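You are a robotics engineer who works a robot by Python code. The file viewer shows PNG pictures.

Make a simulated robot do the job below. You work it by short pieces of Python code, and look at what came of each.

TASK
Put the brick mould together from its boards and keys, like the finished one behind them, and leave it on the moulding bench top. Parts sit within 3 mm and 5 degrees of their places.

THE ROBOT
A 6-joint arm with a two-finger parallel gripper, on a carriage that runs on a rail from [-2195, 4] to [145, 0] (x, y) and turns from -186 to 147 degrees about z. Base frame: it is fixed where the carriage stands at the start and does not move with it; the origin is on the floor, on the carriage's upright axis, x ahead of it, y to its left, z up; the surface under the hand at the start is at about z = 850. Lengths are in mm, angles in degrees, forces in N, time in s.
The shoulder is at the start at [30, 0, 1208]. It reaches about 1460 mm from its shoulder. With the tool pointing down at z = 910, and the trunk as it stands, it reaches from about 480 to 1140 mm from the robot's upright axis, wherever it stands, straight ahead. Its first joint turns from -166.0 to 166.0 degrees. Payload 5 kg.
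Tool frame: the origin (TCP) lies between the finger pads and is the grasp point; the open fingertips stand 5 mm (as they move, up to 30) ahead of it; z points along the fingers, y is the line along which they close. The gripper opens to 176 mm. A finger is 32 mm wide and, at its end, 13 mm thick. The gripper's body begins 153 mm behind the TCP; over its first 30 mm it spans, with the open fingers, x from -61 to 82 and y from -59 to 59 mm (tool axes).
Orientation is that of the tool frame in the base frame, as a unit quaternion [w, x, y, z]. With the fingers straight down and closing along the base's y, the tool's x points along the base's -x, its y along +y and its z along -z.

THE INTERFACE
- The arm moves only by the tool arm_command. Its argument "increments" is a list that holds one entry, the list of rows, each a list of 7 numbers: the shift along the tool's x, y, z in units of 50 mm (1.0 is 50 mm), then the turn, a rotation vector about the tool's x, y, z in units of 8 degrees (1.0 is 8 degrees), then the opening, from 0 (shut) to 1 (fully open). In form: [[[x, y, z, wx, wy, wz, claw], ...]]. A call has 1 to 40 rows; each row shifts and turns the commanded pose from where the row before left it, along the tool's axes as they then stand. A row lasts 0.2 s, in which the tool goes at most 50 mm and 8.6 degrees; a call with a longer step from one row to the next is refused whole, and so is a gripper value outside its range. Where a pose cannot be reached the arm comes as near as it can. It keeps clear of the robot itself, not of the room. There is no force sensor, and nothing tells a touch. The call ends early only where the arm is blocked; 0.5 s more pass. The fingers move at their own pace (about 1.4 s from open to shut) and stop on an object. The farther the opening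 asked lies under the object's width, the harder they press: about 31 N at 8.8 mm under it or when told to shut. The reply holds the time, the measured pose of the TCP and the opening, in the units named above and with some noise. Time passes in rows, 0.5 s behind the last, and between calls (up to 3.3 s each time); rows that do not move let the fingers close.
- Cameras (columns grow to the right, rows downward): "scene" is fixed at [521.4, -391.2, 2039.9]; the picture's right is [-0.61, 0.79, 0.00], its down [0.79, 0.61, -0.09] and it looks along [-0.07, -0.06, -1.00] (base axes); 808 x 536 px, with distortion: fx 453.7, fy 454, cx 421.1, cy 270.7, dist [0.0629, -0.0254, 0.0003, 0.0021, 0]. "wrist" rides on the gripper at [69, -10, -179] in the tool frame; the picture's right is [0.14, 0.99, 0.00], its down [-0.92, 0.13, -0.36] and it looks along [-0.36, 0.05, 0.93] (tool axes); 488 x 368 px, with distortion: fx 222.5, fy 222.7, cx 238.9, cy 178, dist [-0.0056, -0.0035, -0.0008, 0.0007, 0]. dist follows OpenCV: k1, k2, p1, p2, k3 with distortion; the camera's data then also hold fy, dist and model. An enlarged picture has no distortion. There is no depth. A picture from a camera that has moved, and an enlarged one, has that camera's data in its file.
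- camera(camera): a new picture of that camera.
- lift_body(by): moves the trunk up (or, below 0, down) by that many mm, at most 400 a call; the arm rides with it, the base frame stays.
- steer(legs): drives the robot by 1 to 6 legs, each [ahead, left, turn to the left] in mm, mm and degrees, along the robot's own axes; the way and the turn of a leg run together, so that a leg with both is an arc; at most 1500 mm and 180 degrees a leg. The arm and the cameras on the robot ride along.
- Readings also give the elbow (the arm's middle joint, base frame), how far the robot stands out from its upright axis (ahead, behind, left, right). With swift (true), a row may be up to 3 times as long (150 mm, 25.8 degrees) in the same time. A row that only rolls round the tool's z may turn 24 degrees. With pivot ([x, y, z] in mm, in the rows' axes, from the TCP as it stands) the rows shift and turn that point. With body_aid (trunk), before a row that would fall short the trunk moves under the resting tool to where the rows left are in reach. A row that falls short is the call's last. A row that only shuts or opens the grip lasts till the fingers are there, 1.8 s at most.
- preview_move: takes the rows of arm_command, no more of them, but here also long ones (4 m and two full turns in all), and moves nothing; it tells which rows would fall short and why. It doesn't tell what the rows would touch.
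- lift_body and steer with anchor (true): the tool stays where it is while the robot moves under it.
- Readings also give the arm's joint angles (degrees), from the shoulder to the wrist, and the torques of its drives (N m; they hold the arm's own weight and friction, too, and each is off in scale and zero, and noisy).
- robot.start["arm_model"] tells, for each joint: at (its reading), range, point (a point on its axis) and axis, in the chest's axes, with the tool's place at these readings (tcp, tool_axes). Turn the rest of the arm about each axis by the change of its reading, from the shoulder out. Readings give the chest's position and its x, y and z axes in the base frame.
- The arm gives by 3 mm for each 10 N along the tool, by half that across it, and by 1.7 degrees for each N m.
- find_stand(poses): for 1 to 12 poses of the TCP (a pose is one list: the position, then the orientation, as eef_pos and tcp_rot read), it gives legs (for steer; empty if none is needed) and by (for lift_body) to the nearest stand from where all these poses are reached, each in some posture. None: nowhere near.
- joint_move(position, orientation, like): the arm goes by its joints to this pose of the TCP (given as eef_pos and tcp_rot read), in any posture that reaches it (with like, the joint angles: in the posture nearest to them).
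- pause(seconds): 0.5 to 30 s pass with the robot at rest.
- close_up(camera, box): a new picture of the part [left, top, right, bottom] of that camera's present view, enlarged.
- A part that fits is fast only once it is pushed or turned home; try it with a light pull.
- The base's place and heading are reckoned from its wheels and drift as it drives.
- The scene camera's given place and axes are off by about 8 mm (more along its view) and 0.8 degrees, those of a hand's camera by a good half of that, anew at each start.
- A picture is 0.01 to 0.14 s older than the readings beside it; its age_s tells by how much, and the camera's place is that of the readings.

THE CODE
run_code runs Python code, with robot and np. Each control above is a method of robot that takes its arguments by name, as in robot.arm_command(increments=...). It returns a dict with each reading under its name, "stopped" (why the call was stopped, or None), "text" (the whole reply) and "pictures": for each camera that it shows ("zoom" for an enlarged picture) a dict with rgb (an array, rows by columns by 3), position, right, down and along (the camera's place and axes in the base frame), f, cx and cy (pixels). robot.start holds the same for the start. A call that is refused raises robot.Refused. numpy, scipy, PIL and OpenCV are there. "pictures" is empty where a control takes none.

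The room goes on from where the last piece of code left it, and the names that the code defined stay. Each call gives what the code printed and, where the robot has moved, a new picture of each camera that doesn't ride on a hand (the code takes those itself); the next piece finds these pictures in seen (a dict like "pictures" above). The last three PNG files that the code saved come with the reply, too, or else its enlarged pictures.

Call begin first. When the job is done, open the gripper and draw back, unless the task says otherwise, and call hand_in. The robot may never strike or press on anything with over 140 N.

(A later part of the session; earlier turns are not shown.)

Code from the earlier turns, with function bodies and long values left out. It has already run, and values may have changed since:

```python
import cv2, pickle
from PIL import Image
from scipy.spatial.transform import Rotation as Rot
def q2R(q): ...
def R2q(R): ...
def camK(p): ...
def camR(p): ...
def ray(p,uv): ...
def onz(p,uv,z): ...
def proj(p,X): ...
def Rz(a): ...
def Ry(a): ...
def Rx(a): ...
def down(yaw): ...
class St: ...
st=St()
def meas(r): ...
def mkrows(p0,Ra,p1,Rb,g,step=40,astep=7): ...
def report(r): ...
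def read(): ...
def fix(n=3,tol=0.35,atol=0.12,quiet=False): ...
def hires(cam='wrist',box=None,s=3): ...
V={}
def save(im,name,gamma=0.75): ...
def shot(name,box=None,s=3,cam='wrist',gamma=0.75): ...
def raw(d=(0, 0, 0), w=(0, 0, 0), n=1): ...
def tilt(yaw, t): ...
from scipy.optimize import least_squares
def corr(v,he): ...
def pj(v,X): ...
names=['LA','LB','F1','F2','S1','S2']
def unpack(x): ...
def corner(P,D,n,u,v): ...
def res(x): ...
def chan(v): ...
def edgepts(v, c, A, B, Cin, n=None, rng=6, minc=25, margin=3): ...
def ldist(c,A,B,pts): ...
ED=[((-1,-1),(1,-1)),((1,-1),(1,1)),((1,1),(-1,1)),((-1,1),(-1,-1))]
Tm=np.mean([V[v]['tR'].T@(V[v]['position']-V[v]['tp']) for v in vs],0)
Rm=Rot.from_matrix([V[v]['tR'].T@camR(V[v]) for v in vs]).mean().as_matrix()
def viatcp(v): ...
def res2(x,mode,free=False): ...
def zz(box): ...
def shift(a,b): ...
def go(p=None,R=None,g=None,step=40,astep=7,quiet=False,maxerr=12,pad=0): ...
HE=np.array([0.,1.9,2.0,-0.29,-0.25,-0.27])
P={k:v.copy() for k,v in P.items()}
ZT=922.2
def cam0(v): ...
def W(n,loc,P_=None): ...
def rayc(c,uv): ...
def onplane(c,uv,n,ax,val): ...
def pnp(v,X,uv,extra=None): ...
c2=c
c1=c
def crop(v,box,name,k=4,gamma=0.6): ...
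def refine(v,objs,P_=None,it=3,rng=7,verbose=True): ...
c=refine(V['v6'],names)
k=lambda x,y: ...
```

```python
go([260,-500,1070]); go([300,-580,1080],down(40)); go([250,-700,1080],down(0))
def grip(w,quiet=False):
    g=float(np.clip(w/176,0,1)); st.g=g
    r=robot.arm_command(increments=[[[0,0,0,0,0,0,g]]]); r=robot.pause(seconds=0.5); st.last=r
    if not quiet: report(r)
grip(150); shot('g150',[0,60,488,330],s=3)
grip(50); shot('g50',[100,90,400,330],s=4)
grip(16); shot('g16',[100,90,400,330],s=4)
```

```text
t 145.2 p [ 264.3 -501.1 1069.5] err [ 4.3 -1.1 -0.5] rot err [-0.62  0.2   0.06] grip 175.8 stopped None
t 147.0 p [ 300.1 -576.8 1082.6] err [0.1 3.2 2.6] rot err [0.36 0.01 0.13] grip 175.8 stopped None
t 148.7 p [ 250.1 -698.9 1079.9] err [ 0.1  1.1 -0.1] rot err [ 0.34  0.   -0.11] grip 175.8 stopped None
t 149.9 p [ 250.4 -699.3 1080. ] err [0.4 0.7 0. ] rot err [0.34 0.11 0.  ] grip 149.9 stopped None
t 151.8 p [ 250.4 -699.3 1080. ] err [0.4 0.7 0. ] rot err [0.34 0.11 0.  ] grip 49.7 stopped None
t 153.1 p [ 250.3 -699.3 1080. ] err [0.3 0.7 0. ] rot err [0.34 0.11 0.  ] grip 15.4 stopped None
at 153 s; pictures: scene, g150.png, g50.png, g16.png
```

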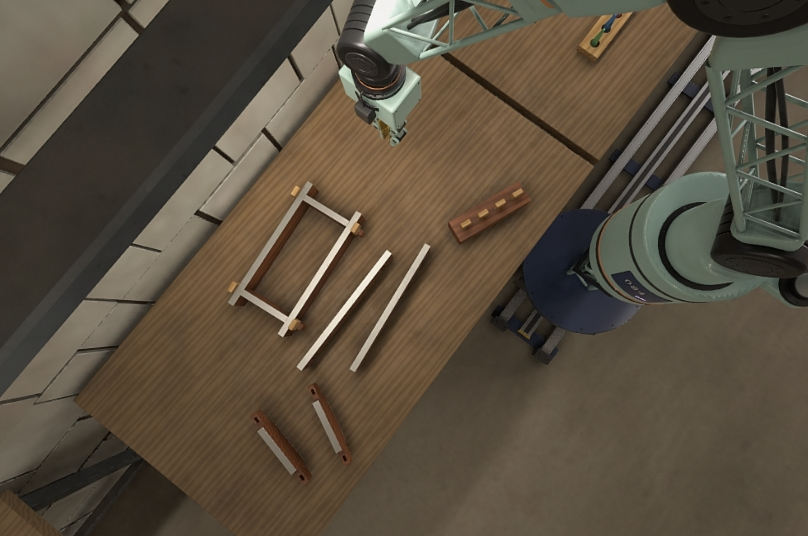

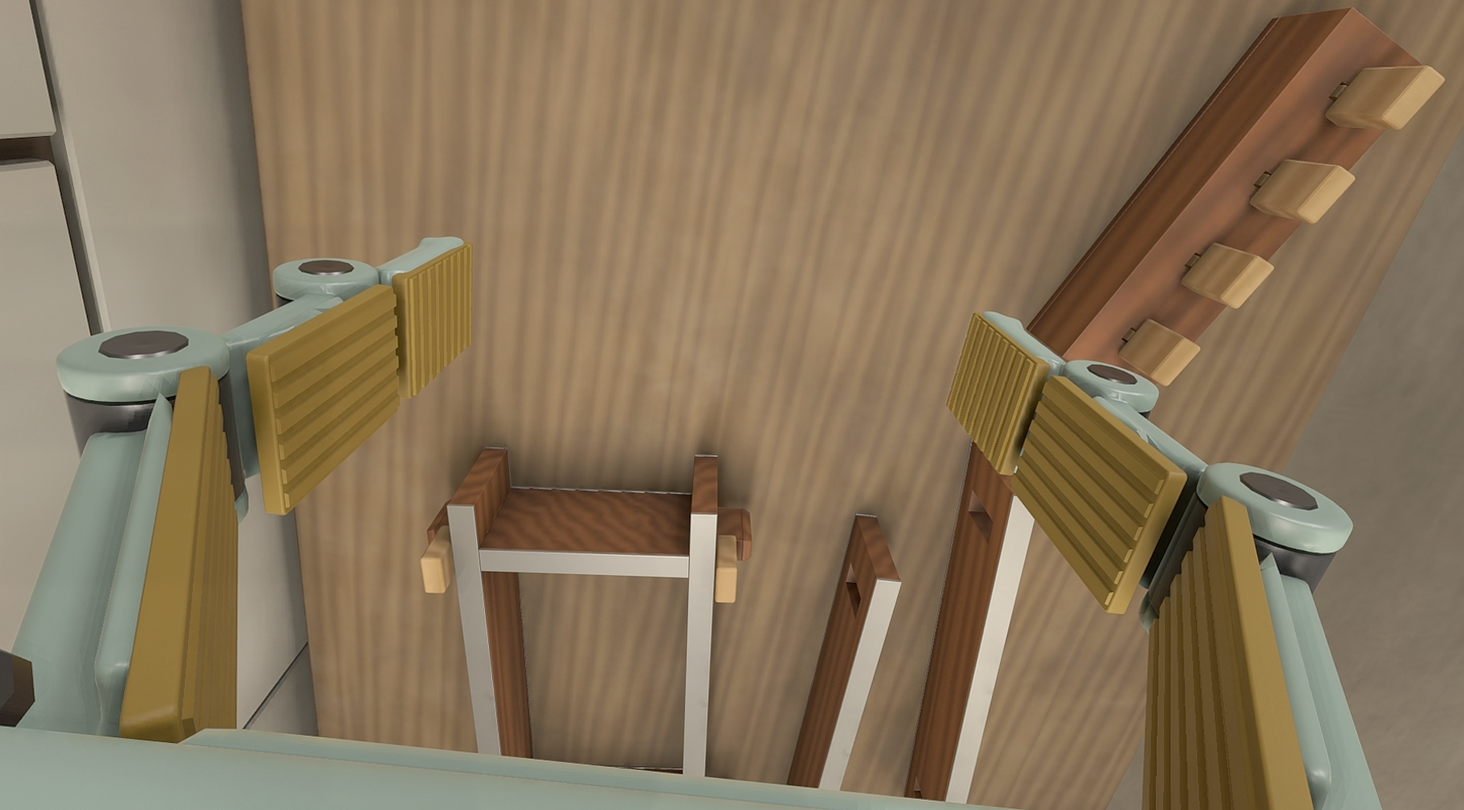

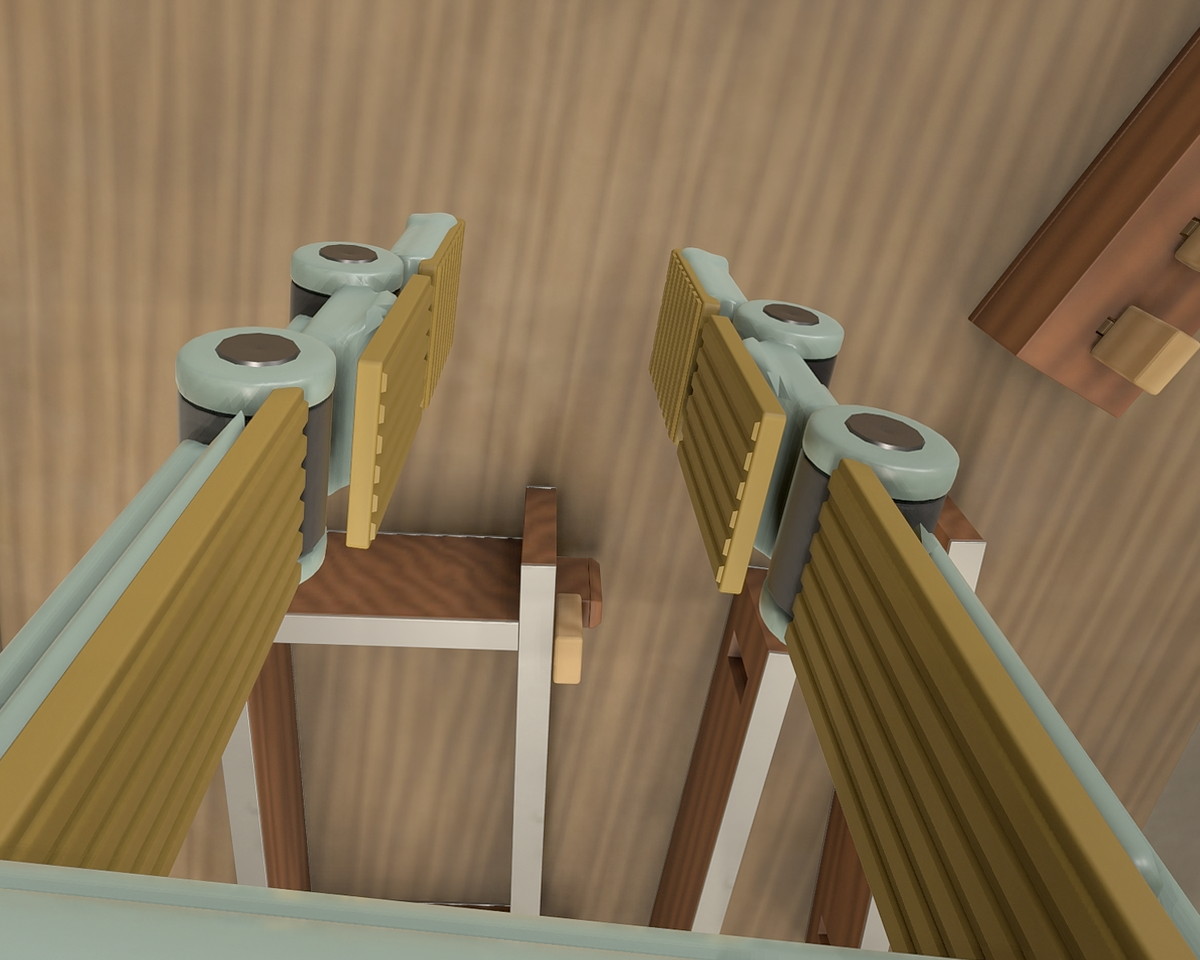

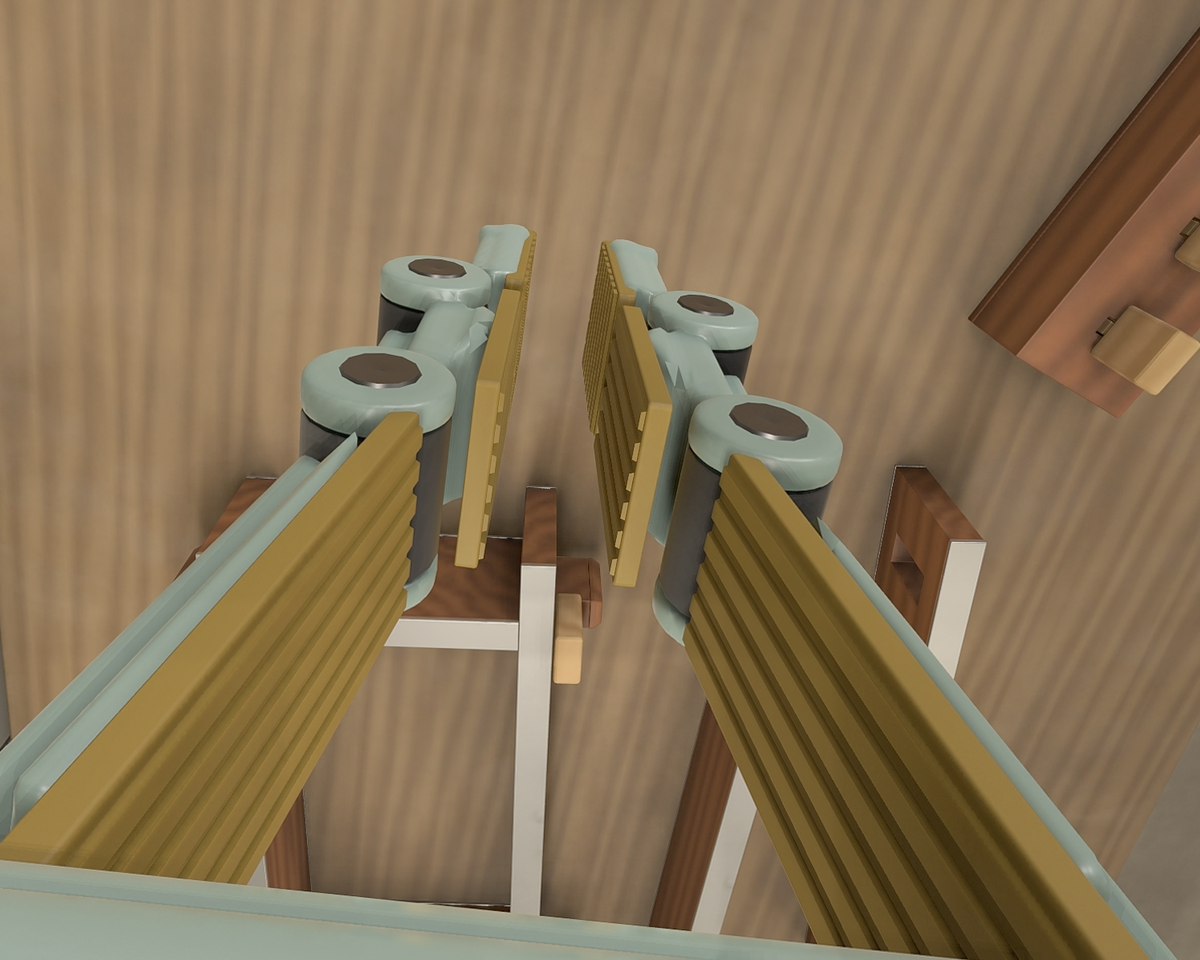

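```python
def camtool(v):
    d=dict(v); d['position']=Tm.copy(); d['right'],d['down'],d['along']=Rm.T; return corr(d,HE)
def hit(c,uv,ax,val):
    r=rayc(c,uv); o=c['position']; return o+r*((val-o[ax])/r[:,ax])[:,None]
print(camtool(V['v1'])['position'])
for vn,w,l,r_ in [('v1',175.8,[(412,424),(414,531),(325,462),(334,586)],[(1031,511),(999,606),(1112,569),(1073,680)]),('g150',149.9,[(471,244),(471,346),(406,283),(411,396)],[(974,314),(948,405),(1039,363),(1003,472)]),('g50',49.7,[(464,221),(451,345)],[(673,251),(650,372)]),('g16',15.4,[(536,233)],[(603,243),(583,367)])]:
    c=camtool(V[vn]); print(vn); print(np.c_[np.r_[hit(c,l,1,-w/2),hit(c,r_,1,w/2)],np.r_[hit(c,l[:1],0,15),hit(c,l[1:],0,-15) if len(l)>1 else np.zeros((0,3)),hit(c,r_[:1],0,15),hit(c,r_[1:],0,-15)]])
ZB=ZT-70
c=refine(V['v4'],names); print('edge',hit(c,[(164,0),(212,430),(272,900)],2,ZB))
c=refine(V['v7'],names); print('edge',hit(c,[(1353,0),(702,897)],2,ZB))
c=pnp(V['k1'],np.r_[W('F1',[[-180,-8,0],[-180,8,0],[180,-8,0],[180,8,0]]),W('LA',[[-180,-8,0],[-180,8,0],[180,-8,0],[180,8,0]]),W('F2',[[-180,8,0]])],np.array([(710,333),(790,338),(783,809),(815,811),(1265,493),(1334,502),(965,850),(997,853),(47,277)]))
ck1=c
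print(onplane(c,[(805,348),(864,351),(792,477),(851,480)],'F1',0,-141-14))
print(onplane(c,[(835,207),(879,211),(881,225)],'F1',0,-141-3))
print(onplane(c,[(795,533),(850,537)],'F1',0,-141+14))
print(onplane(c,[(820,223),(898,228),(886,361),(924,242)],'F1',0,-141-8))
crop(V['k1'],[760,180,960,560],'c1',3)
```

```text
[  66.16   -9.25 -179.73]
v1
[[  15.27  -87.9     2.28   15.    -88.32    3.24]
 [ -16.52  -87.9     1.74  -15.    -86.45   -1.6 ]
 [  16.4   -87.9   -41.13  -15.   -137.53   46.34]
 [ -13.35  -87.9   -41.31  -15.    -89.53  -38.44]
 [  15.3    87.9     0.94   15.     88.47    2.01]
 [ -15.63   87.9     1.09  -15.     87.15   -0.31]
 [  16.21   87.9   -40.97  -15.    148.58   45.71]
 [ -12.7    87.9   -42.6   -15.     90.74  -38.6 ]]
g150
[[  15.09  -74.95   11.58   15.    -75.07   11.94]
 [ -17.09  -74.95   12.18  -15.    -73.3     7.35]
 [  15.32  -74.95  -31.4   -15.   -114.12   57.04]
 [ -14.02  -74.95  -30.52  -15.    -75.75  -28.71]
 [  15.15   74.95   11.39   15.     75.21   11.97]
 [ -15.04   74.95   10.61  -15.     74.91   10.52]
 [  16.82   74.95  -31.36  -15.    129.24   64.29]
 [ -13.23   74.95  -32.08  -15.     76.83  -28.79]]
g50
[[ 15.43 -24.85  25.7   15.   -24.98  27.46]
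 [-16.2  -24.85  26.04 -15.   -24.62  23.04]
 [ 15.52  24.85  24.66  15.    25.2   26.77]
 [-15.35  24.85  23.63 -15.    24.7   22.76]]
g16
[[ 13.5   -7.7   31.63  15.    -7.74  25.62]
 [ 16.51   7.7   18.99  15.     8.21  25.03]
 [-13.91   7.7   17.52 -15.     7.93  20.21]]
refine [ 0.05 -0.69  0.13 -0.16  0.07  0.17] 19 3.23
edge [[ 858.33 -281.46  852.2 ]
 [ 625.82 -277.34  852.2 ]
 [ 203.23 -276.43  852.2 ]]
refine [ 0.14 -0.02  0.42  0.09  0.1  -0.1 ] 13 2.51
edge [[ 580.92 -280.02  852.2 ]
 [1226.33 -279.05  852.2 ]]
pnp [-0.06 -0.39 -0.95  0.   -0.01 -0.03] 3.163011646521909
[[-155.      8.47  -14.8 ]
 [-155.     20.96  -15.26]
 [-155.      9.18   16.24]
 [-155.     21.12   15.77]]
[[-144.     10.18  -61.64]
 [-144.     20.49  -61.46]
 [-144.     21.29  -57.47]]
[[-127.      8.82   15.12]
 [-127.     21.05   14.91]]
[[-149.      7.66  -52.65]
 [-149.     25.4   -52.95]
 [-149.     25.65  -17.19]
 [-149.     31.54  -49.61]]
at 153 s; pictures: c1.png
```

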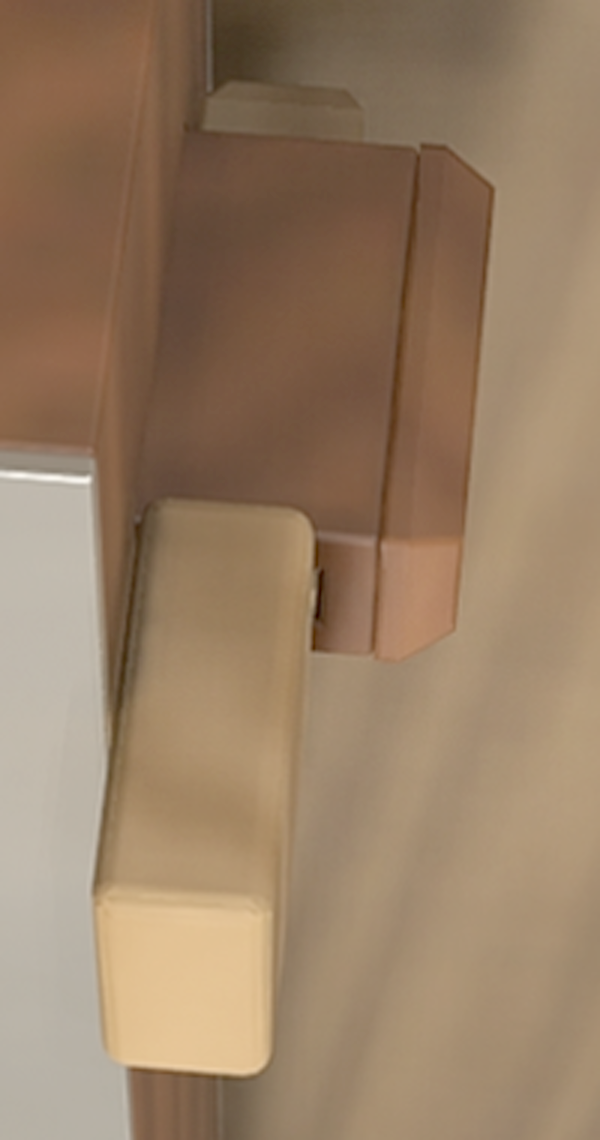

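```python
def strip(n,q):
    # q: x,y,yaw,dz,pitch,roll ; gives corners of the top strip
    q=np.r_[q,np.zeros(6-len(q))]; L=179.8 if n[0]!='S' else 64.75
    R=Rz(q[2])@Ry(q[4])@Rx(q[5]); o=np.array([q[0],q[1],ZT+q[3]])
    return {(u,w):o+R@[u*L,w*7.95,0] for u in(-1,0,1) for w in(-1,0,1)}
def locate(v,fixed=('F1','F2'),free={},rng=8,draw=None,it=3,verbose=True,sig=None):
    c0=cam0(v); fn=list(free); sl={}; k=6
    for n in fn: sl[n]=slice(k,k+len(free[n])); k+=len(free[n])
    x0=np.concatenate([np.zeros(6)]+[np.array(free[n],float) for n in fn]); x=x0.copy()
    w=np.r_[0.3/np.array([1,1,1,.15,.15,.15]),np.concatenate([np.array([.01,.01,.01,.05,.1,.5])[:len(free[n])] for n in fn]) if fn else []]
    def getq(x,n): return x[sl[n]] if n in sl else P[n]
    objs=list(fixed)+fn
    for k in range(it):
        c=corr(c0,x[:6]); EE=[]
        for n in objs:
            s_=strip(n,getq(x,n))
            for e in ED:
                A,B=s_[e[0]],s_[e[1]]
                if min((A-c['position'])@c['along'],(B-c['position'])@c['along'])<20: continue
                pts=edgepts(v,c,A,B,s_[(0,0)],rng=[rng,max(4,rng//2),3,3,3][k])
                if len(pts)>=3: EE.append((n,e,pts))
        def f(x):
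            c=corr(c0,x[:6]); S={n:strip(n,getq(x,n)) for n in objs}
            return np.concatenate([ldist(c,S[n][e[0]],S[n][e[1]],p)/np.sqrt(max(len(p),8))*2 for n,e,p in EE]+[(x-x0)*w])
        s=least_squares(f,x,loss='soft_l1',f_scale=0.3); x=s.x
    c=corr(c0,x[:6]); out={n:x[sl[n]].copy() for n in fn}
    # tool pose that goes with this camera
    ct=camtool(v); Rt=camR(c)@camR(ct).T; c['toolR']=Rt; c['toolp']=c['position']-Rt@ct['position']
    if verbose:
        print('cam',x[:6],'cost',round(s.cost,2),'tool',c['toolp'],'rot',np.degrees(Rot.from_matrix(Rt@st.R.T).as_rotvec()))
        for n in objs: print('  ',n,out.get(n,''),[len(p) for m,e,p in EE if m==n])
    if draw:
        im=(255*(v['rgb']/255.)**0.75).astype(np.uint8).copy()
        for n,e,p in EE:
            for q in p: cv2.circle(im,tuple(int(round(a)) for a in q),1,(0,255,0),-1)
        for n in objs:
            s_=strip(n,getq(x,n))
            for key in[(-1,-1),(-1,1),(1,1),(1,-1)]:
                q=pj(c,s_[key])[0]
                if np.abs(q).max()<5000: cv2.circle(im,tuple(int(round(a)) for a in q),4,(255,0,0),1)
        Image.fromarray(im).save(draw+'.png')
    return c,out
def look(name,free={},fixed=('F1','F2'),box=[0,0,488,310],s=3,rng=8,draw=True,verbose=True):
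    read(); V[name]=hires('wrist',box,s)
    return locate(V[name],fixed,free,rng,draw=name if draw else None,verbose=verbose)
grip(56)
go([559,-476.5,1080],down(6.43)); go([559,-476.5,975],step=20); read()
c,o=look('a1',{'LA':P['LA'],'LB':P['LB']})
```

```text
t 154.4 p [ 250.3 -699.3 1079.9] err [ 0.3  0.7 -0.1] rot err [0.34 0.11 0.  ] grip 55.2 stopped None
t 156.9 p [ 561.8 -472.7 1080. ] err [2.8 3.8 0. ] rot err [-0.25  0.33 -0.36] grip 55.2 stopped None
t 158.5 p [ 558.6 -475.   974.9] err [-0.4  1.5 -0.1] rot err [ 0.24 -0.1  -0.36] grip 55.2 stopped None
cam [ 1.18  0.58 -3.4   0.05  0.2   0.02] cost 0.92 tool [ 557.19 -473.31  978.11] rot [ 0.41 -0.   -0.3 ]
   F1  [29, 28]
   F2  []
   LA [ 632.05 -560.84    0.14] [21, 23, 4]
   LB [ 562.3  -473.47    6.4 ] [33, 4, 34]
at 159 s; pictures: scene, a1.png
```

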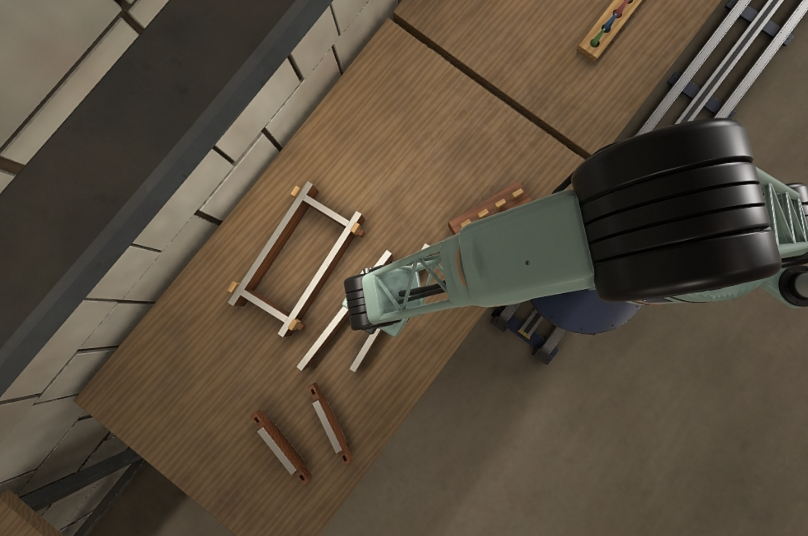

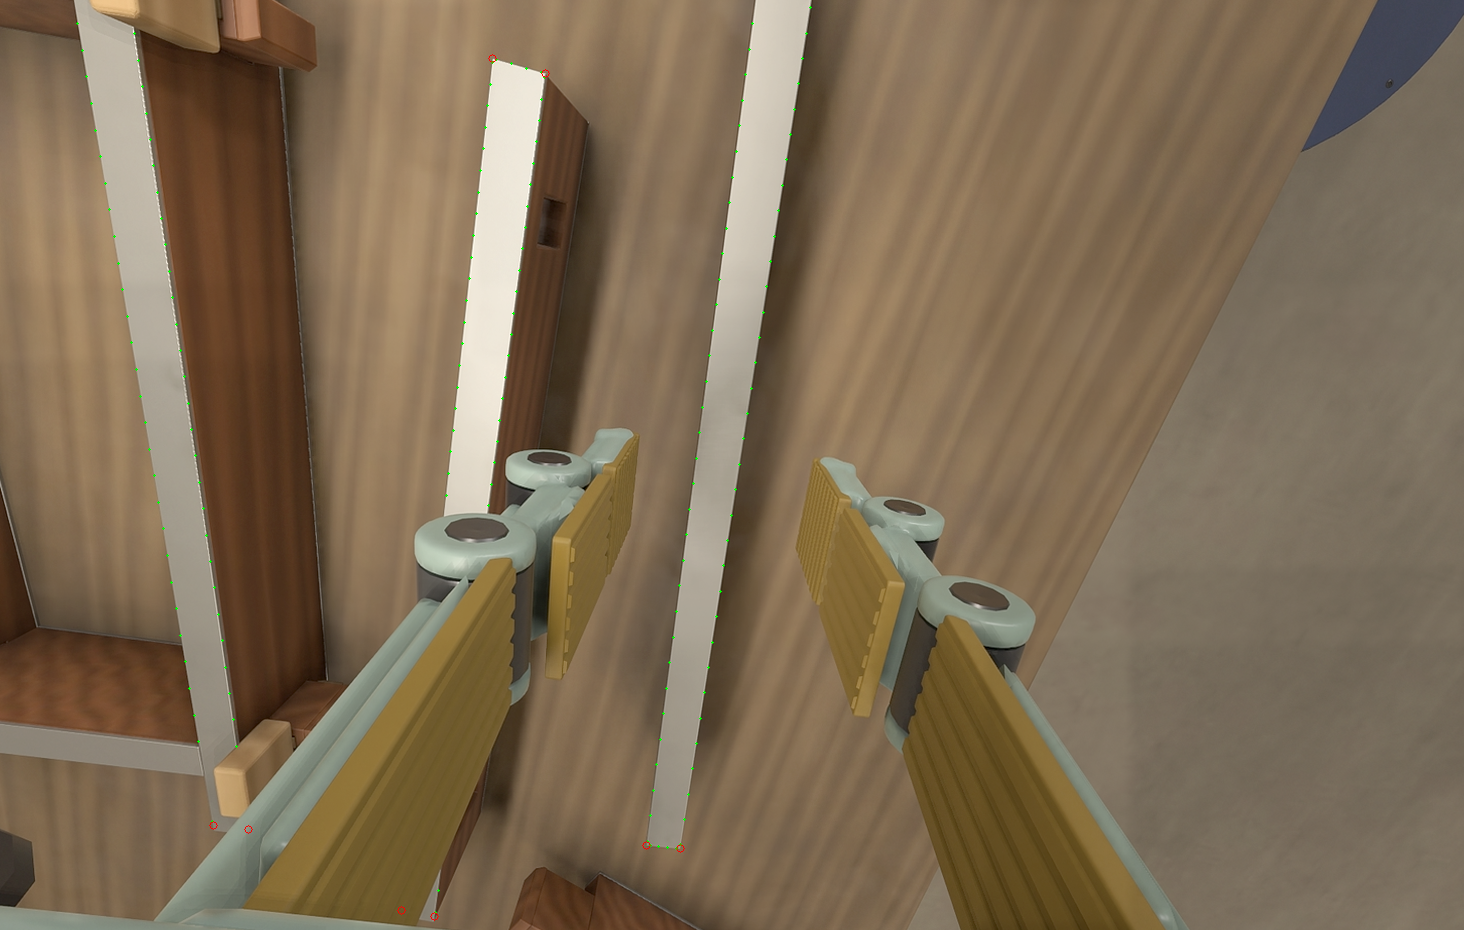

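```python
c,o=locate(V['a1'],('F1','F2','LA','LB'))
go([559,-476.5,915],step=10); read()
c,o=look('a2',{},('F1','LA','LB'),draw=False)
grip(0)
c,o=look('a3',{'LB':P['LB']},('F1','LA'))
```

```text
cam [-1.07 -1.77 -0.78 -0.02  0.18 -0.03] cost 2.56 tool [ 556.79 -475.81  974.89] rot [ 0.39 -0.08 -0.26]
   F1  [29, 27]
   F2  []
   LA  [21, 23, 4]
   LB  [33, 4, 33]
t 161.1 p [ 558.2 -474.9  915.2] err [-0.8  1.6  0.2] rot err [ 0.23  0.01 -0.36] grip 55.2 stopped None
cam [-1.91  2.14  1.05  0.    0.34  0.04] cost 4.25 tool [ 560.78 -475.06  915.22] rot [ 0.56 -0.02 -0.27]
   F1  [6, 12]
   LA  [24, 22]
   LB  [26, 26]
t 163.5 p [ 558.3 -475.2  915. ] err [-0.7  1.3  0. ] rot err [ 0.24 -0.1  -0.13] grip 15.9 stopped None
cam [-0.24 -2.1  -2.65 -0.03  0.32  0.3 ] cost 2.19 tool [ 555.25 -474.88  916.74] rot [ 0.74  0.21 -0.29]
   F1  [7, 13]
   LA  [29, 28]
   LB [ 558.63 -473.94    6.2 ] [24, 26]
at 164 s; pictures: scene, a3.png
```

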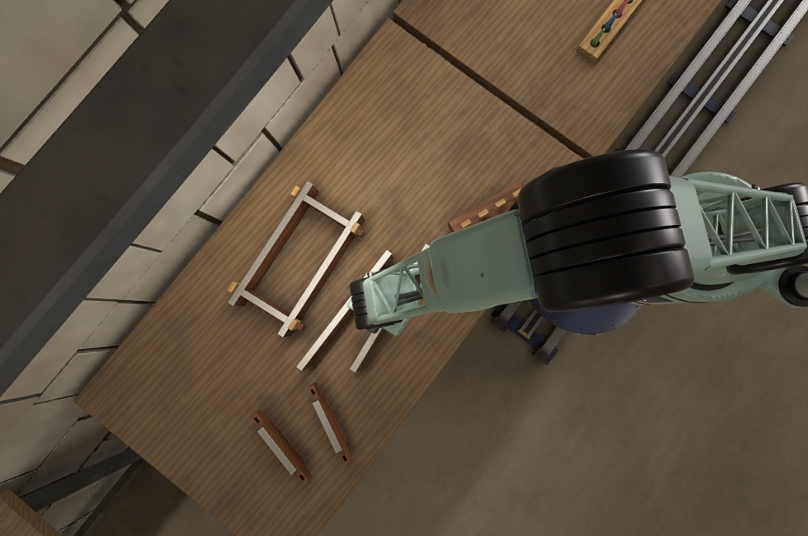

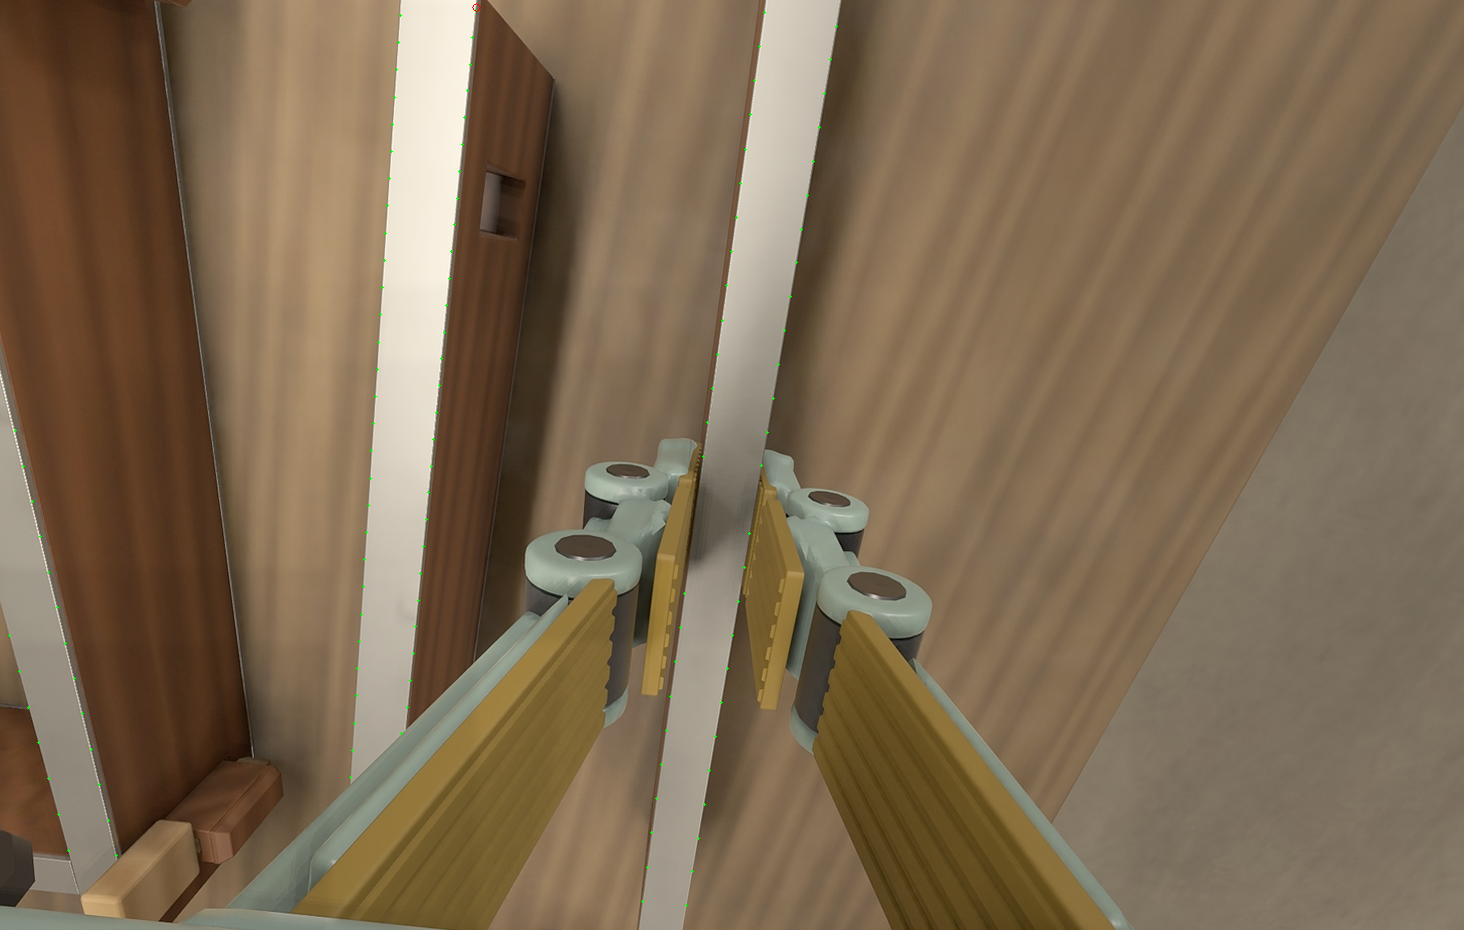

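```python
go([559,-476.5,935],step=8); go([559,-476.5,1030],step=20)
go([190,-680,1030],step=25); go([190,-680,930],step=20); read()
c,o=look('a4',{'LB':[190,-679,6.4,15,0]},('F1','F2','LA'))
```

```text
t 165.1 p [ 558.6 -476.1  934.3] err [-0.4  0.4 -0.7] rot err [ 0.34  0.02 -0.36] grip 15.9 stopped None
t 166.5 p [ 558.8 -477.  1029.5] err [-0.2 -0.5 -0.5] rot err [ 0.34  0.02 -0.36] grip 15.9 stopped None
t 170.4 p [ 191.3 -677.4 1029.8] err [ 1.3  2.6 -0.2] rot err [ 0.24 -0.1  -0.24] grip 15.9 stopped None
t 171.8 p [ 189.9 -677.6  928.9] err [-0.1  2.4 -1.1] rot err [ 0.24 -0.1  -0.12] grip 15.9 stopped None
cam [-0.    0.04 -0.1  -0.    0.    0.  ] cost 0.06 tool [ 190.   -677.6   929.01] rot [ 0.24 -0.1  -0.12]
   F1  []
   F2  []
   LA  []
   LB [ 190.67 -676.8     6.33   10.23   -0.56] [26, 26]
at 173 s; pictures: scene, a4.png
```

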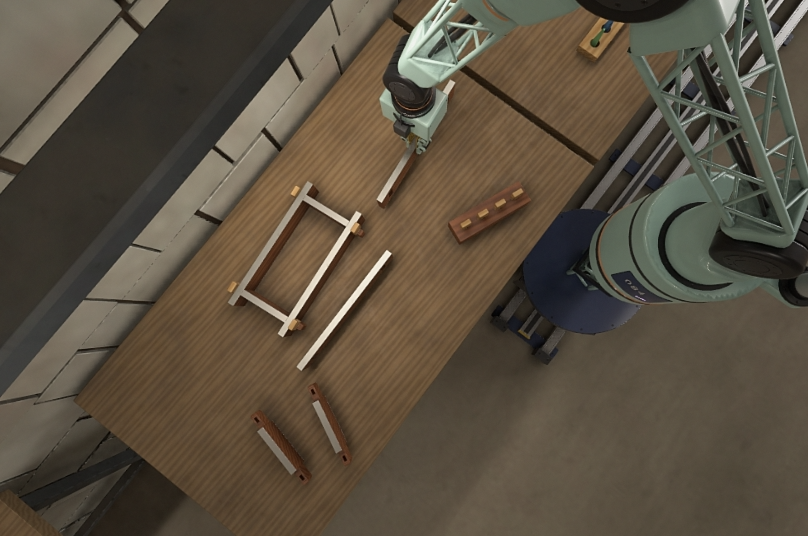

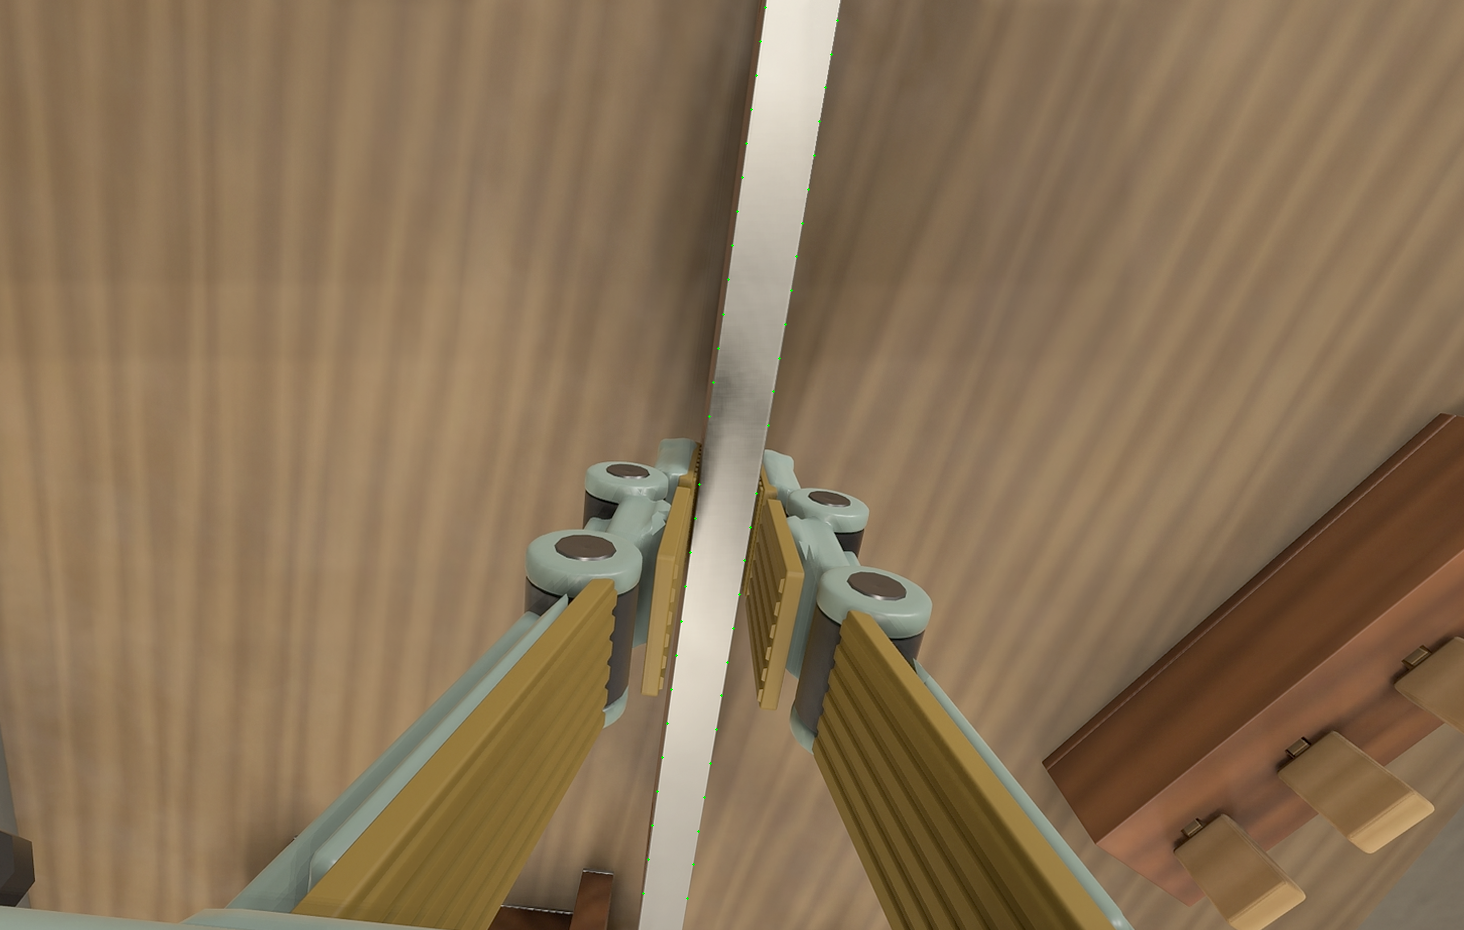

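```python
go([190,-680,920],step=5); go([190,-680,914.5],step=2); read(); report(st.last); print(st.last['joint torques'])
grip(22); grip(56)
go([190,-680,960],step=10); go([190,-680,1060],step=25); read()
c,o=look('a5',{'LB':[190,-678,6.4]},('F1','F2','LA'))
```

```text
t 173.4 p [ 190.7 -678.3  920.3] err [0.7 1.7 0.3] rot err [ 0.35 -0.1  -0.12] grip 15.9 stopped None
t 174.5 p [ 191.8 -678.1  914.6] err [1.8 1.9 0.1] rot err [ 0.23  0.01 -0.12] grip 15.9 stopped None
t 175.0 p [ 191.7 -678.1  914.6] err [1.7 1.9 0.1] rot err [ 0.23  0.01 -0.13] grip 15.9 stopped None
[-2.04, -70.96, -0.08, -14.84, -0.13, 0.51, -0.3]
t 176.2 p [ 192.7 -678.1  914.8] err [2.7 1.9 0.3] rot err [ 0.24 -0.1  -0.12] grip 21.4 stopped None
t 177.5 p [ 192.7 -678.1  914.8] err [2.7 1.9 0.3] rot err [ 0.24 -0.1  -0.12] grip 55.7 stopped None
t 179.0 p [ 191.5 -679.9  961.6] err [1.5 0.1 1.6] rot err [ 0.24 -0.1  -0.12] grip 55.7 stopped None
t 180.3 p [ 189.9 -681.5 1059.5] err [-0.1 -1.5 -0.5] rot err [ 0.12 -0.11 -0.12] grip 55.7 stopped None
cam [-0.51  0.96  0.31  0.15 -0.04  0.09] cost 0.87 tool [ 190.17 -681.58 1059.59] rot [ 0.2   0.04 -0.22]
   F1  [9, 11, 4]
   F2  []
   LA  [6, 5, 4]
   LB [ 192.62 -678.27    6.23] [38, 4, 38]
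at 181 s; pictures: scene, a5.png
```

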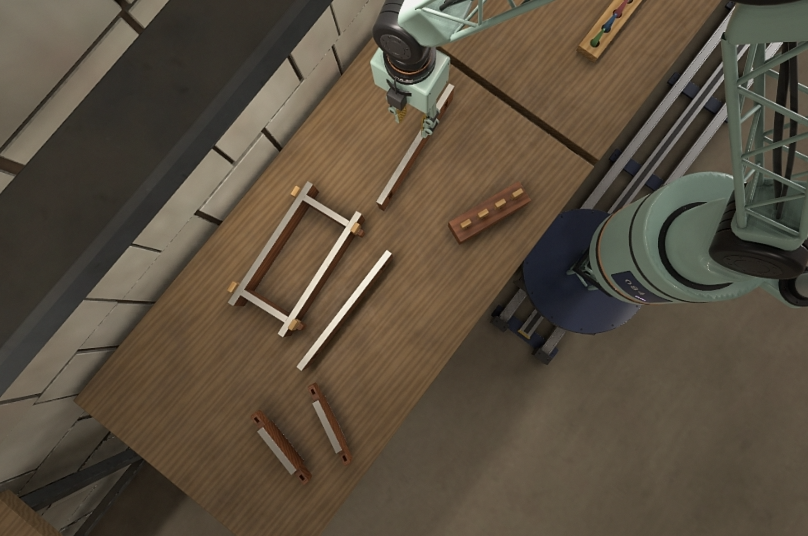

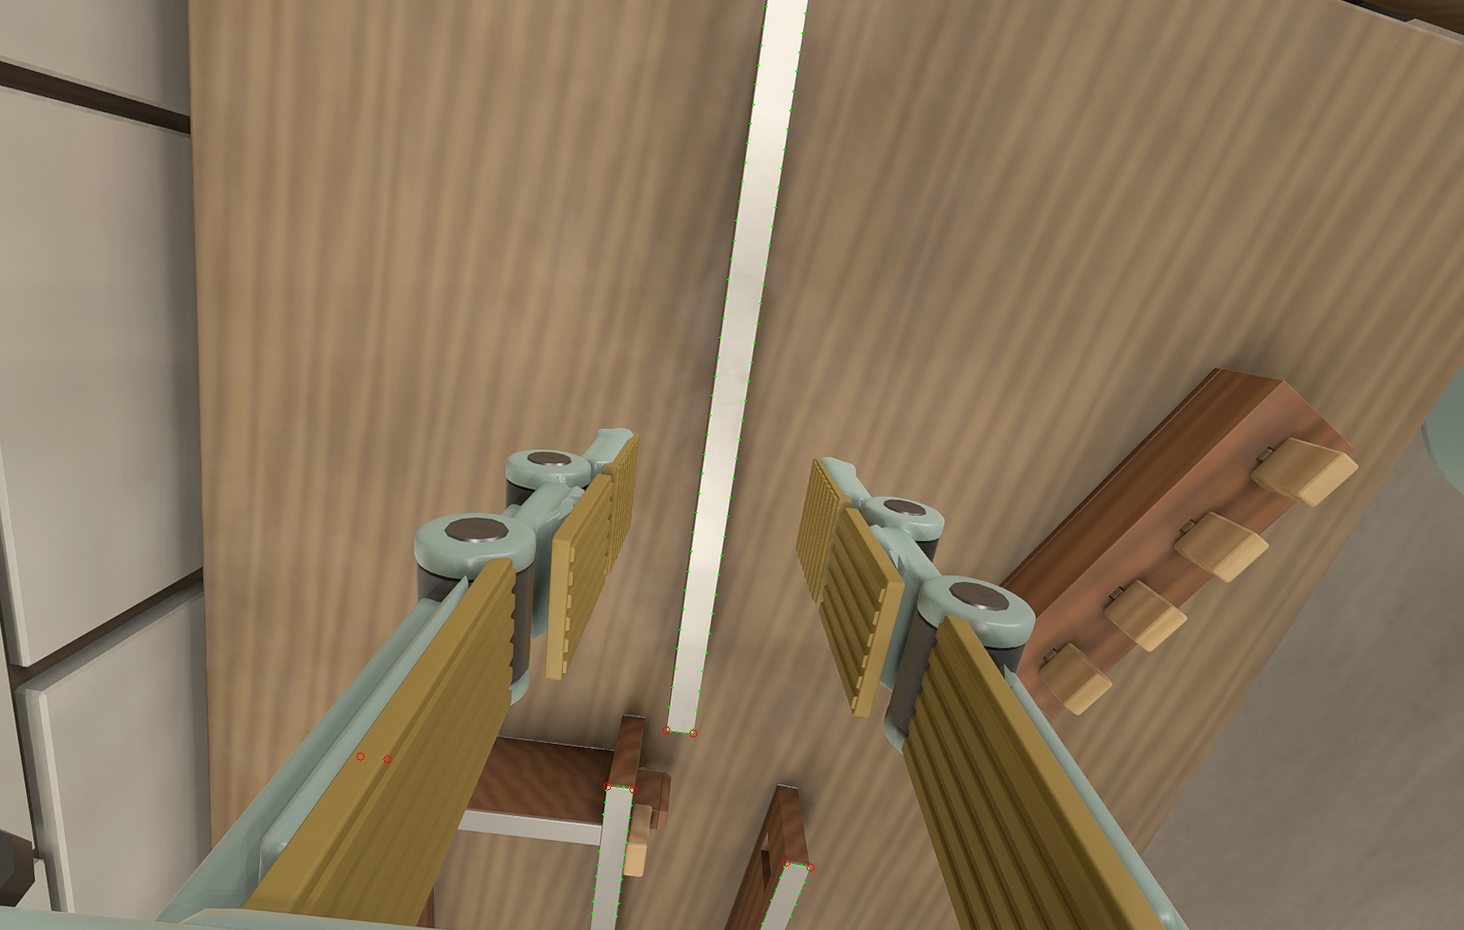

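```python
P0={k:v.copy() for k,v in P.items()}
cF=(P0['F1'][:2]+P0['F2'][:2])/2; a=np.radians(5.73); ux=np.array([np.cos(a),np.sin(a)])
Sa=np.r_[cF-141*ux,95.73]; Sb=np.r_[cF+141*ux,95.73]; acc=[]
for vn in['v1','v3','v4','v9','v8']:
    c,o=locate(V[vn],('F1','F2','LA','LB','S1','S2'),{'SFa':Sa,'SFb':Sb},verbose=False)
    print(vn,(o['SFa'][:2]-cF)@ux,(o['SFb'][:2]-cF)@ux,o['SFa'][2],o['SFb'][2])
    if vn in('v1','v3','v4','v9'): acc.append(np.r_[o['SFa'],o['SFb']])
acc=np.mean(acc,0); P['SFa']=np.r_[cF+ux*((acc[:2]-cF)@ux),95.73]; P['SFb']=np.r_[cF+ux*((acc[3:5]-cF)@ux),95.73]
def rect(v,c,o,eu,ev,ur,vr,k=8):
    us=np.arange(ur[0],ur[1],1/k); ws=np.arange(vr[1],vr[0],-1/k)
    U,Wv=np.meshgrid(us,ws); X=np.array(o)+U[...,None]*np.array(eu)+Wv[...,None]*np.array(ev)
    uv=pj(c,X.reshape(-1,3)).reshape(U.shape+(2,)).astype(np.float32)
    im=cv2.remap(v['rgb'],uv[...,0],uv[...,1],cv2.INTER_CUBIC)
    return (255*(im/255.)**0.6).astype(np.uint8)
def marks(im,ur,vr,k,us=(),ws=(),col=(0,255,0)):
    im=im.copy()
    for u in us:
        x=int(round((u-ur[0])*k))
        if 0<=x<im.shape[1]: im[::6,x]=col; im[1::6,x]=col
    for w in ws:
        y=int(round((vr[1]-w)*k))
        if 0<=y<im.shape[0]: im[y,::6]=col; im[y,1::6]=col
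    return im
ims=[]
for vn in['v2']:
    c,o=locate(V[vn],('F1','F2','LA','LB','S1','S2'),verbose=False)
    for n in['LA','LB']:
        R=Rz(P[n][2]); row=[]
        for sg in(-1,1):
            ur=(sg*150-35,sg*150+35); vr=(-75,5)
            row.append(marks(rect(V[vn],c,W(n,[0,8,0])[0],R[:,0],[0,0,1],ur,vr,7),ur,vr,7,[sg*132.5,sg*149.5,sg*180],[0,-17,-53,-70]))
        ims.append(np.hstack(row))
Image.fromarray(np.vstack(ims)).save('c1.png')
P['LB']=np.array([192.6,-678.3,6.23])
q=P['S1']; u=Rz(q[2])[:,0]; gp=np.r_[q[:2],0]-15*u
go([500,-560,1070],down(30)); go(gp+[0,0,1070],down(q[2])); go(gp+[0,0,985],step=20)
c,o=look('a6',{},('F1','LA','S1','S2'))
```

```text
v1 -140.40652180375344 140.24469605730386 95.70969304660736 95.76025201899374
v3 -140.29546681300712 140.23496534831474 95.68340218331284 95.7699842280088
v4 -140.14086951320252 140.46432958310436 95.74151894091032 95.77944745665705
v9 -140.51807597120407 139.95049997617366 95.73638219029957 95.72226396555688
v8 -140.49705731266815 140.44234387921344 95.68731607802118 95.76668431382043
t 183.5 p [ 504.7 -560.9 1068.4] err [ 4.7 -0.9 -1.6] rot err [-0.29  0.63  0.13] grip 55.7 stopped None
t 185.9 p [ 870.3 -435.3 1071.2] err [0.92 1.11 1.2 ] rot err [-0.02  0.67 -0.16] grip 55.7 stopped None
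t 187.4 p [ 868.5 -437.2  984.8] err [-0.88 -0.79 -0.2 ] rot err [ 0.1   0.06 -0.16] grip 55.7 stopped None
cam [ 0.69 -1.03 -0.13 -0.14 -0.07  0.05] cost 0.89 tool [ 867.98 -437.79  984.5 ] rot [ 0.12 -0.08 -0.23]
   F1  []
   LA  [4, 4]
   S1  [25, 4, 26, 4]
   S2  [29, 23, 4]
at 188 s; pictures: scene, c1.png, a6.png
```

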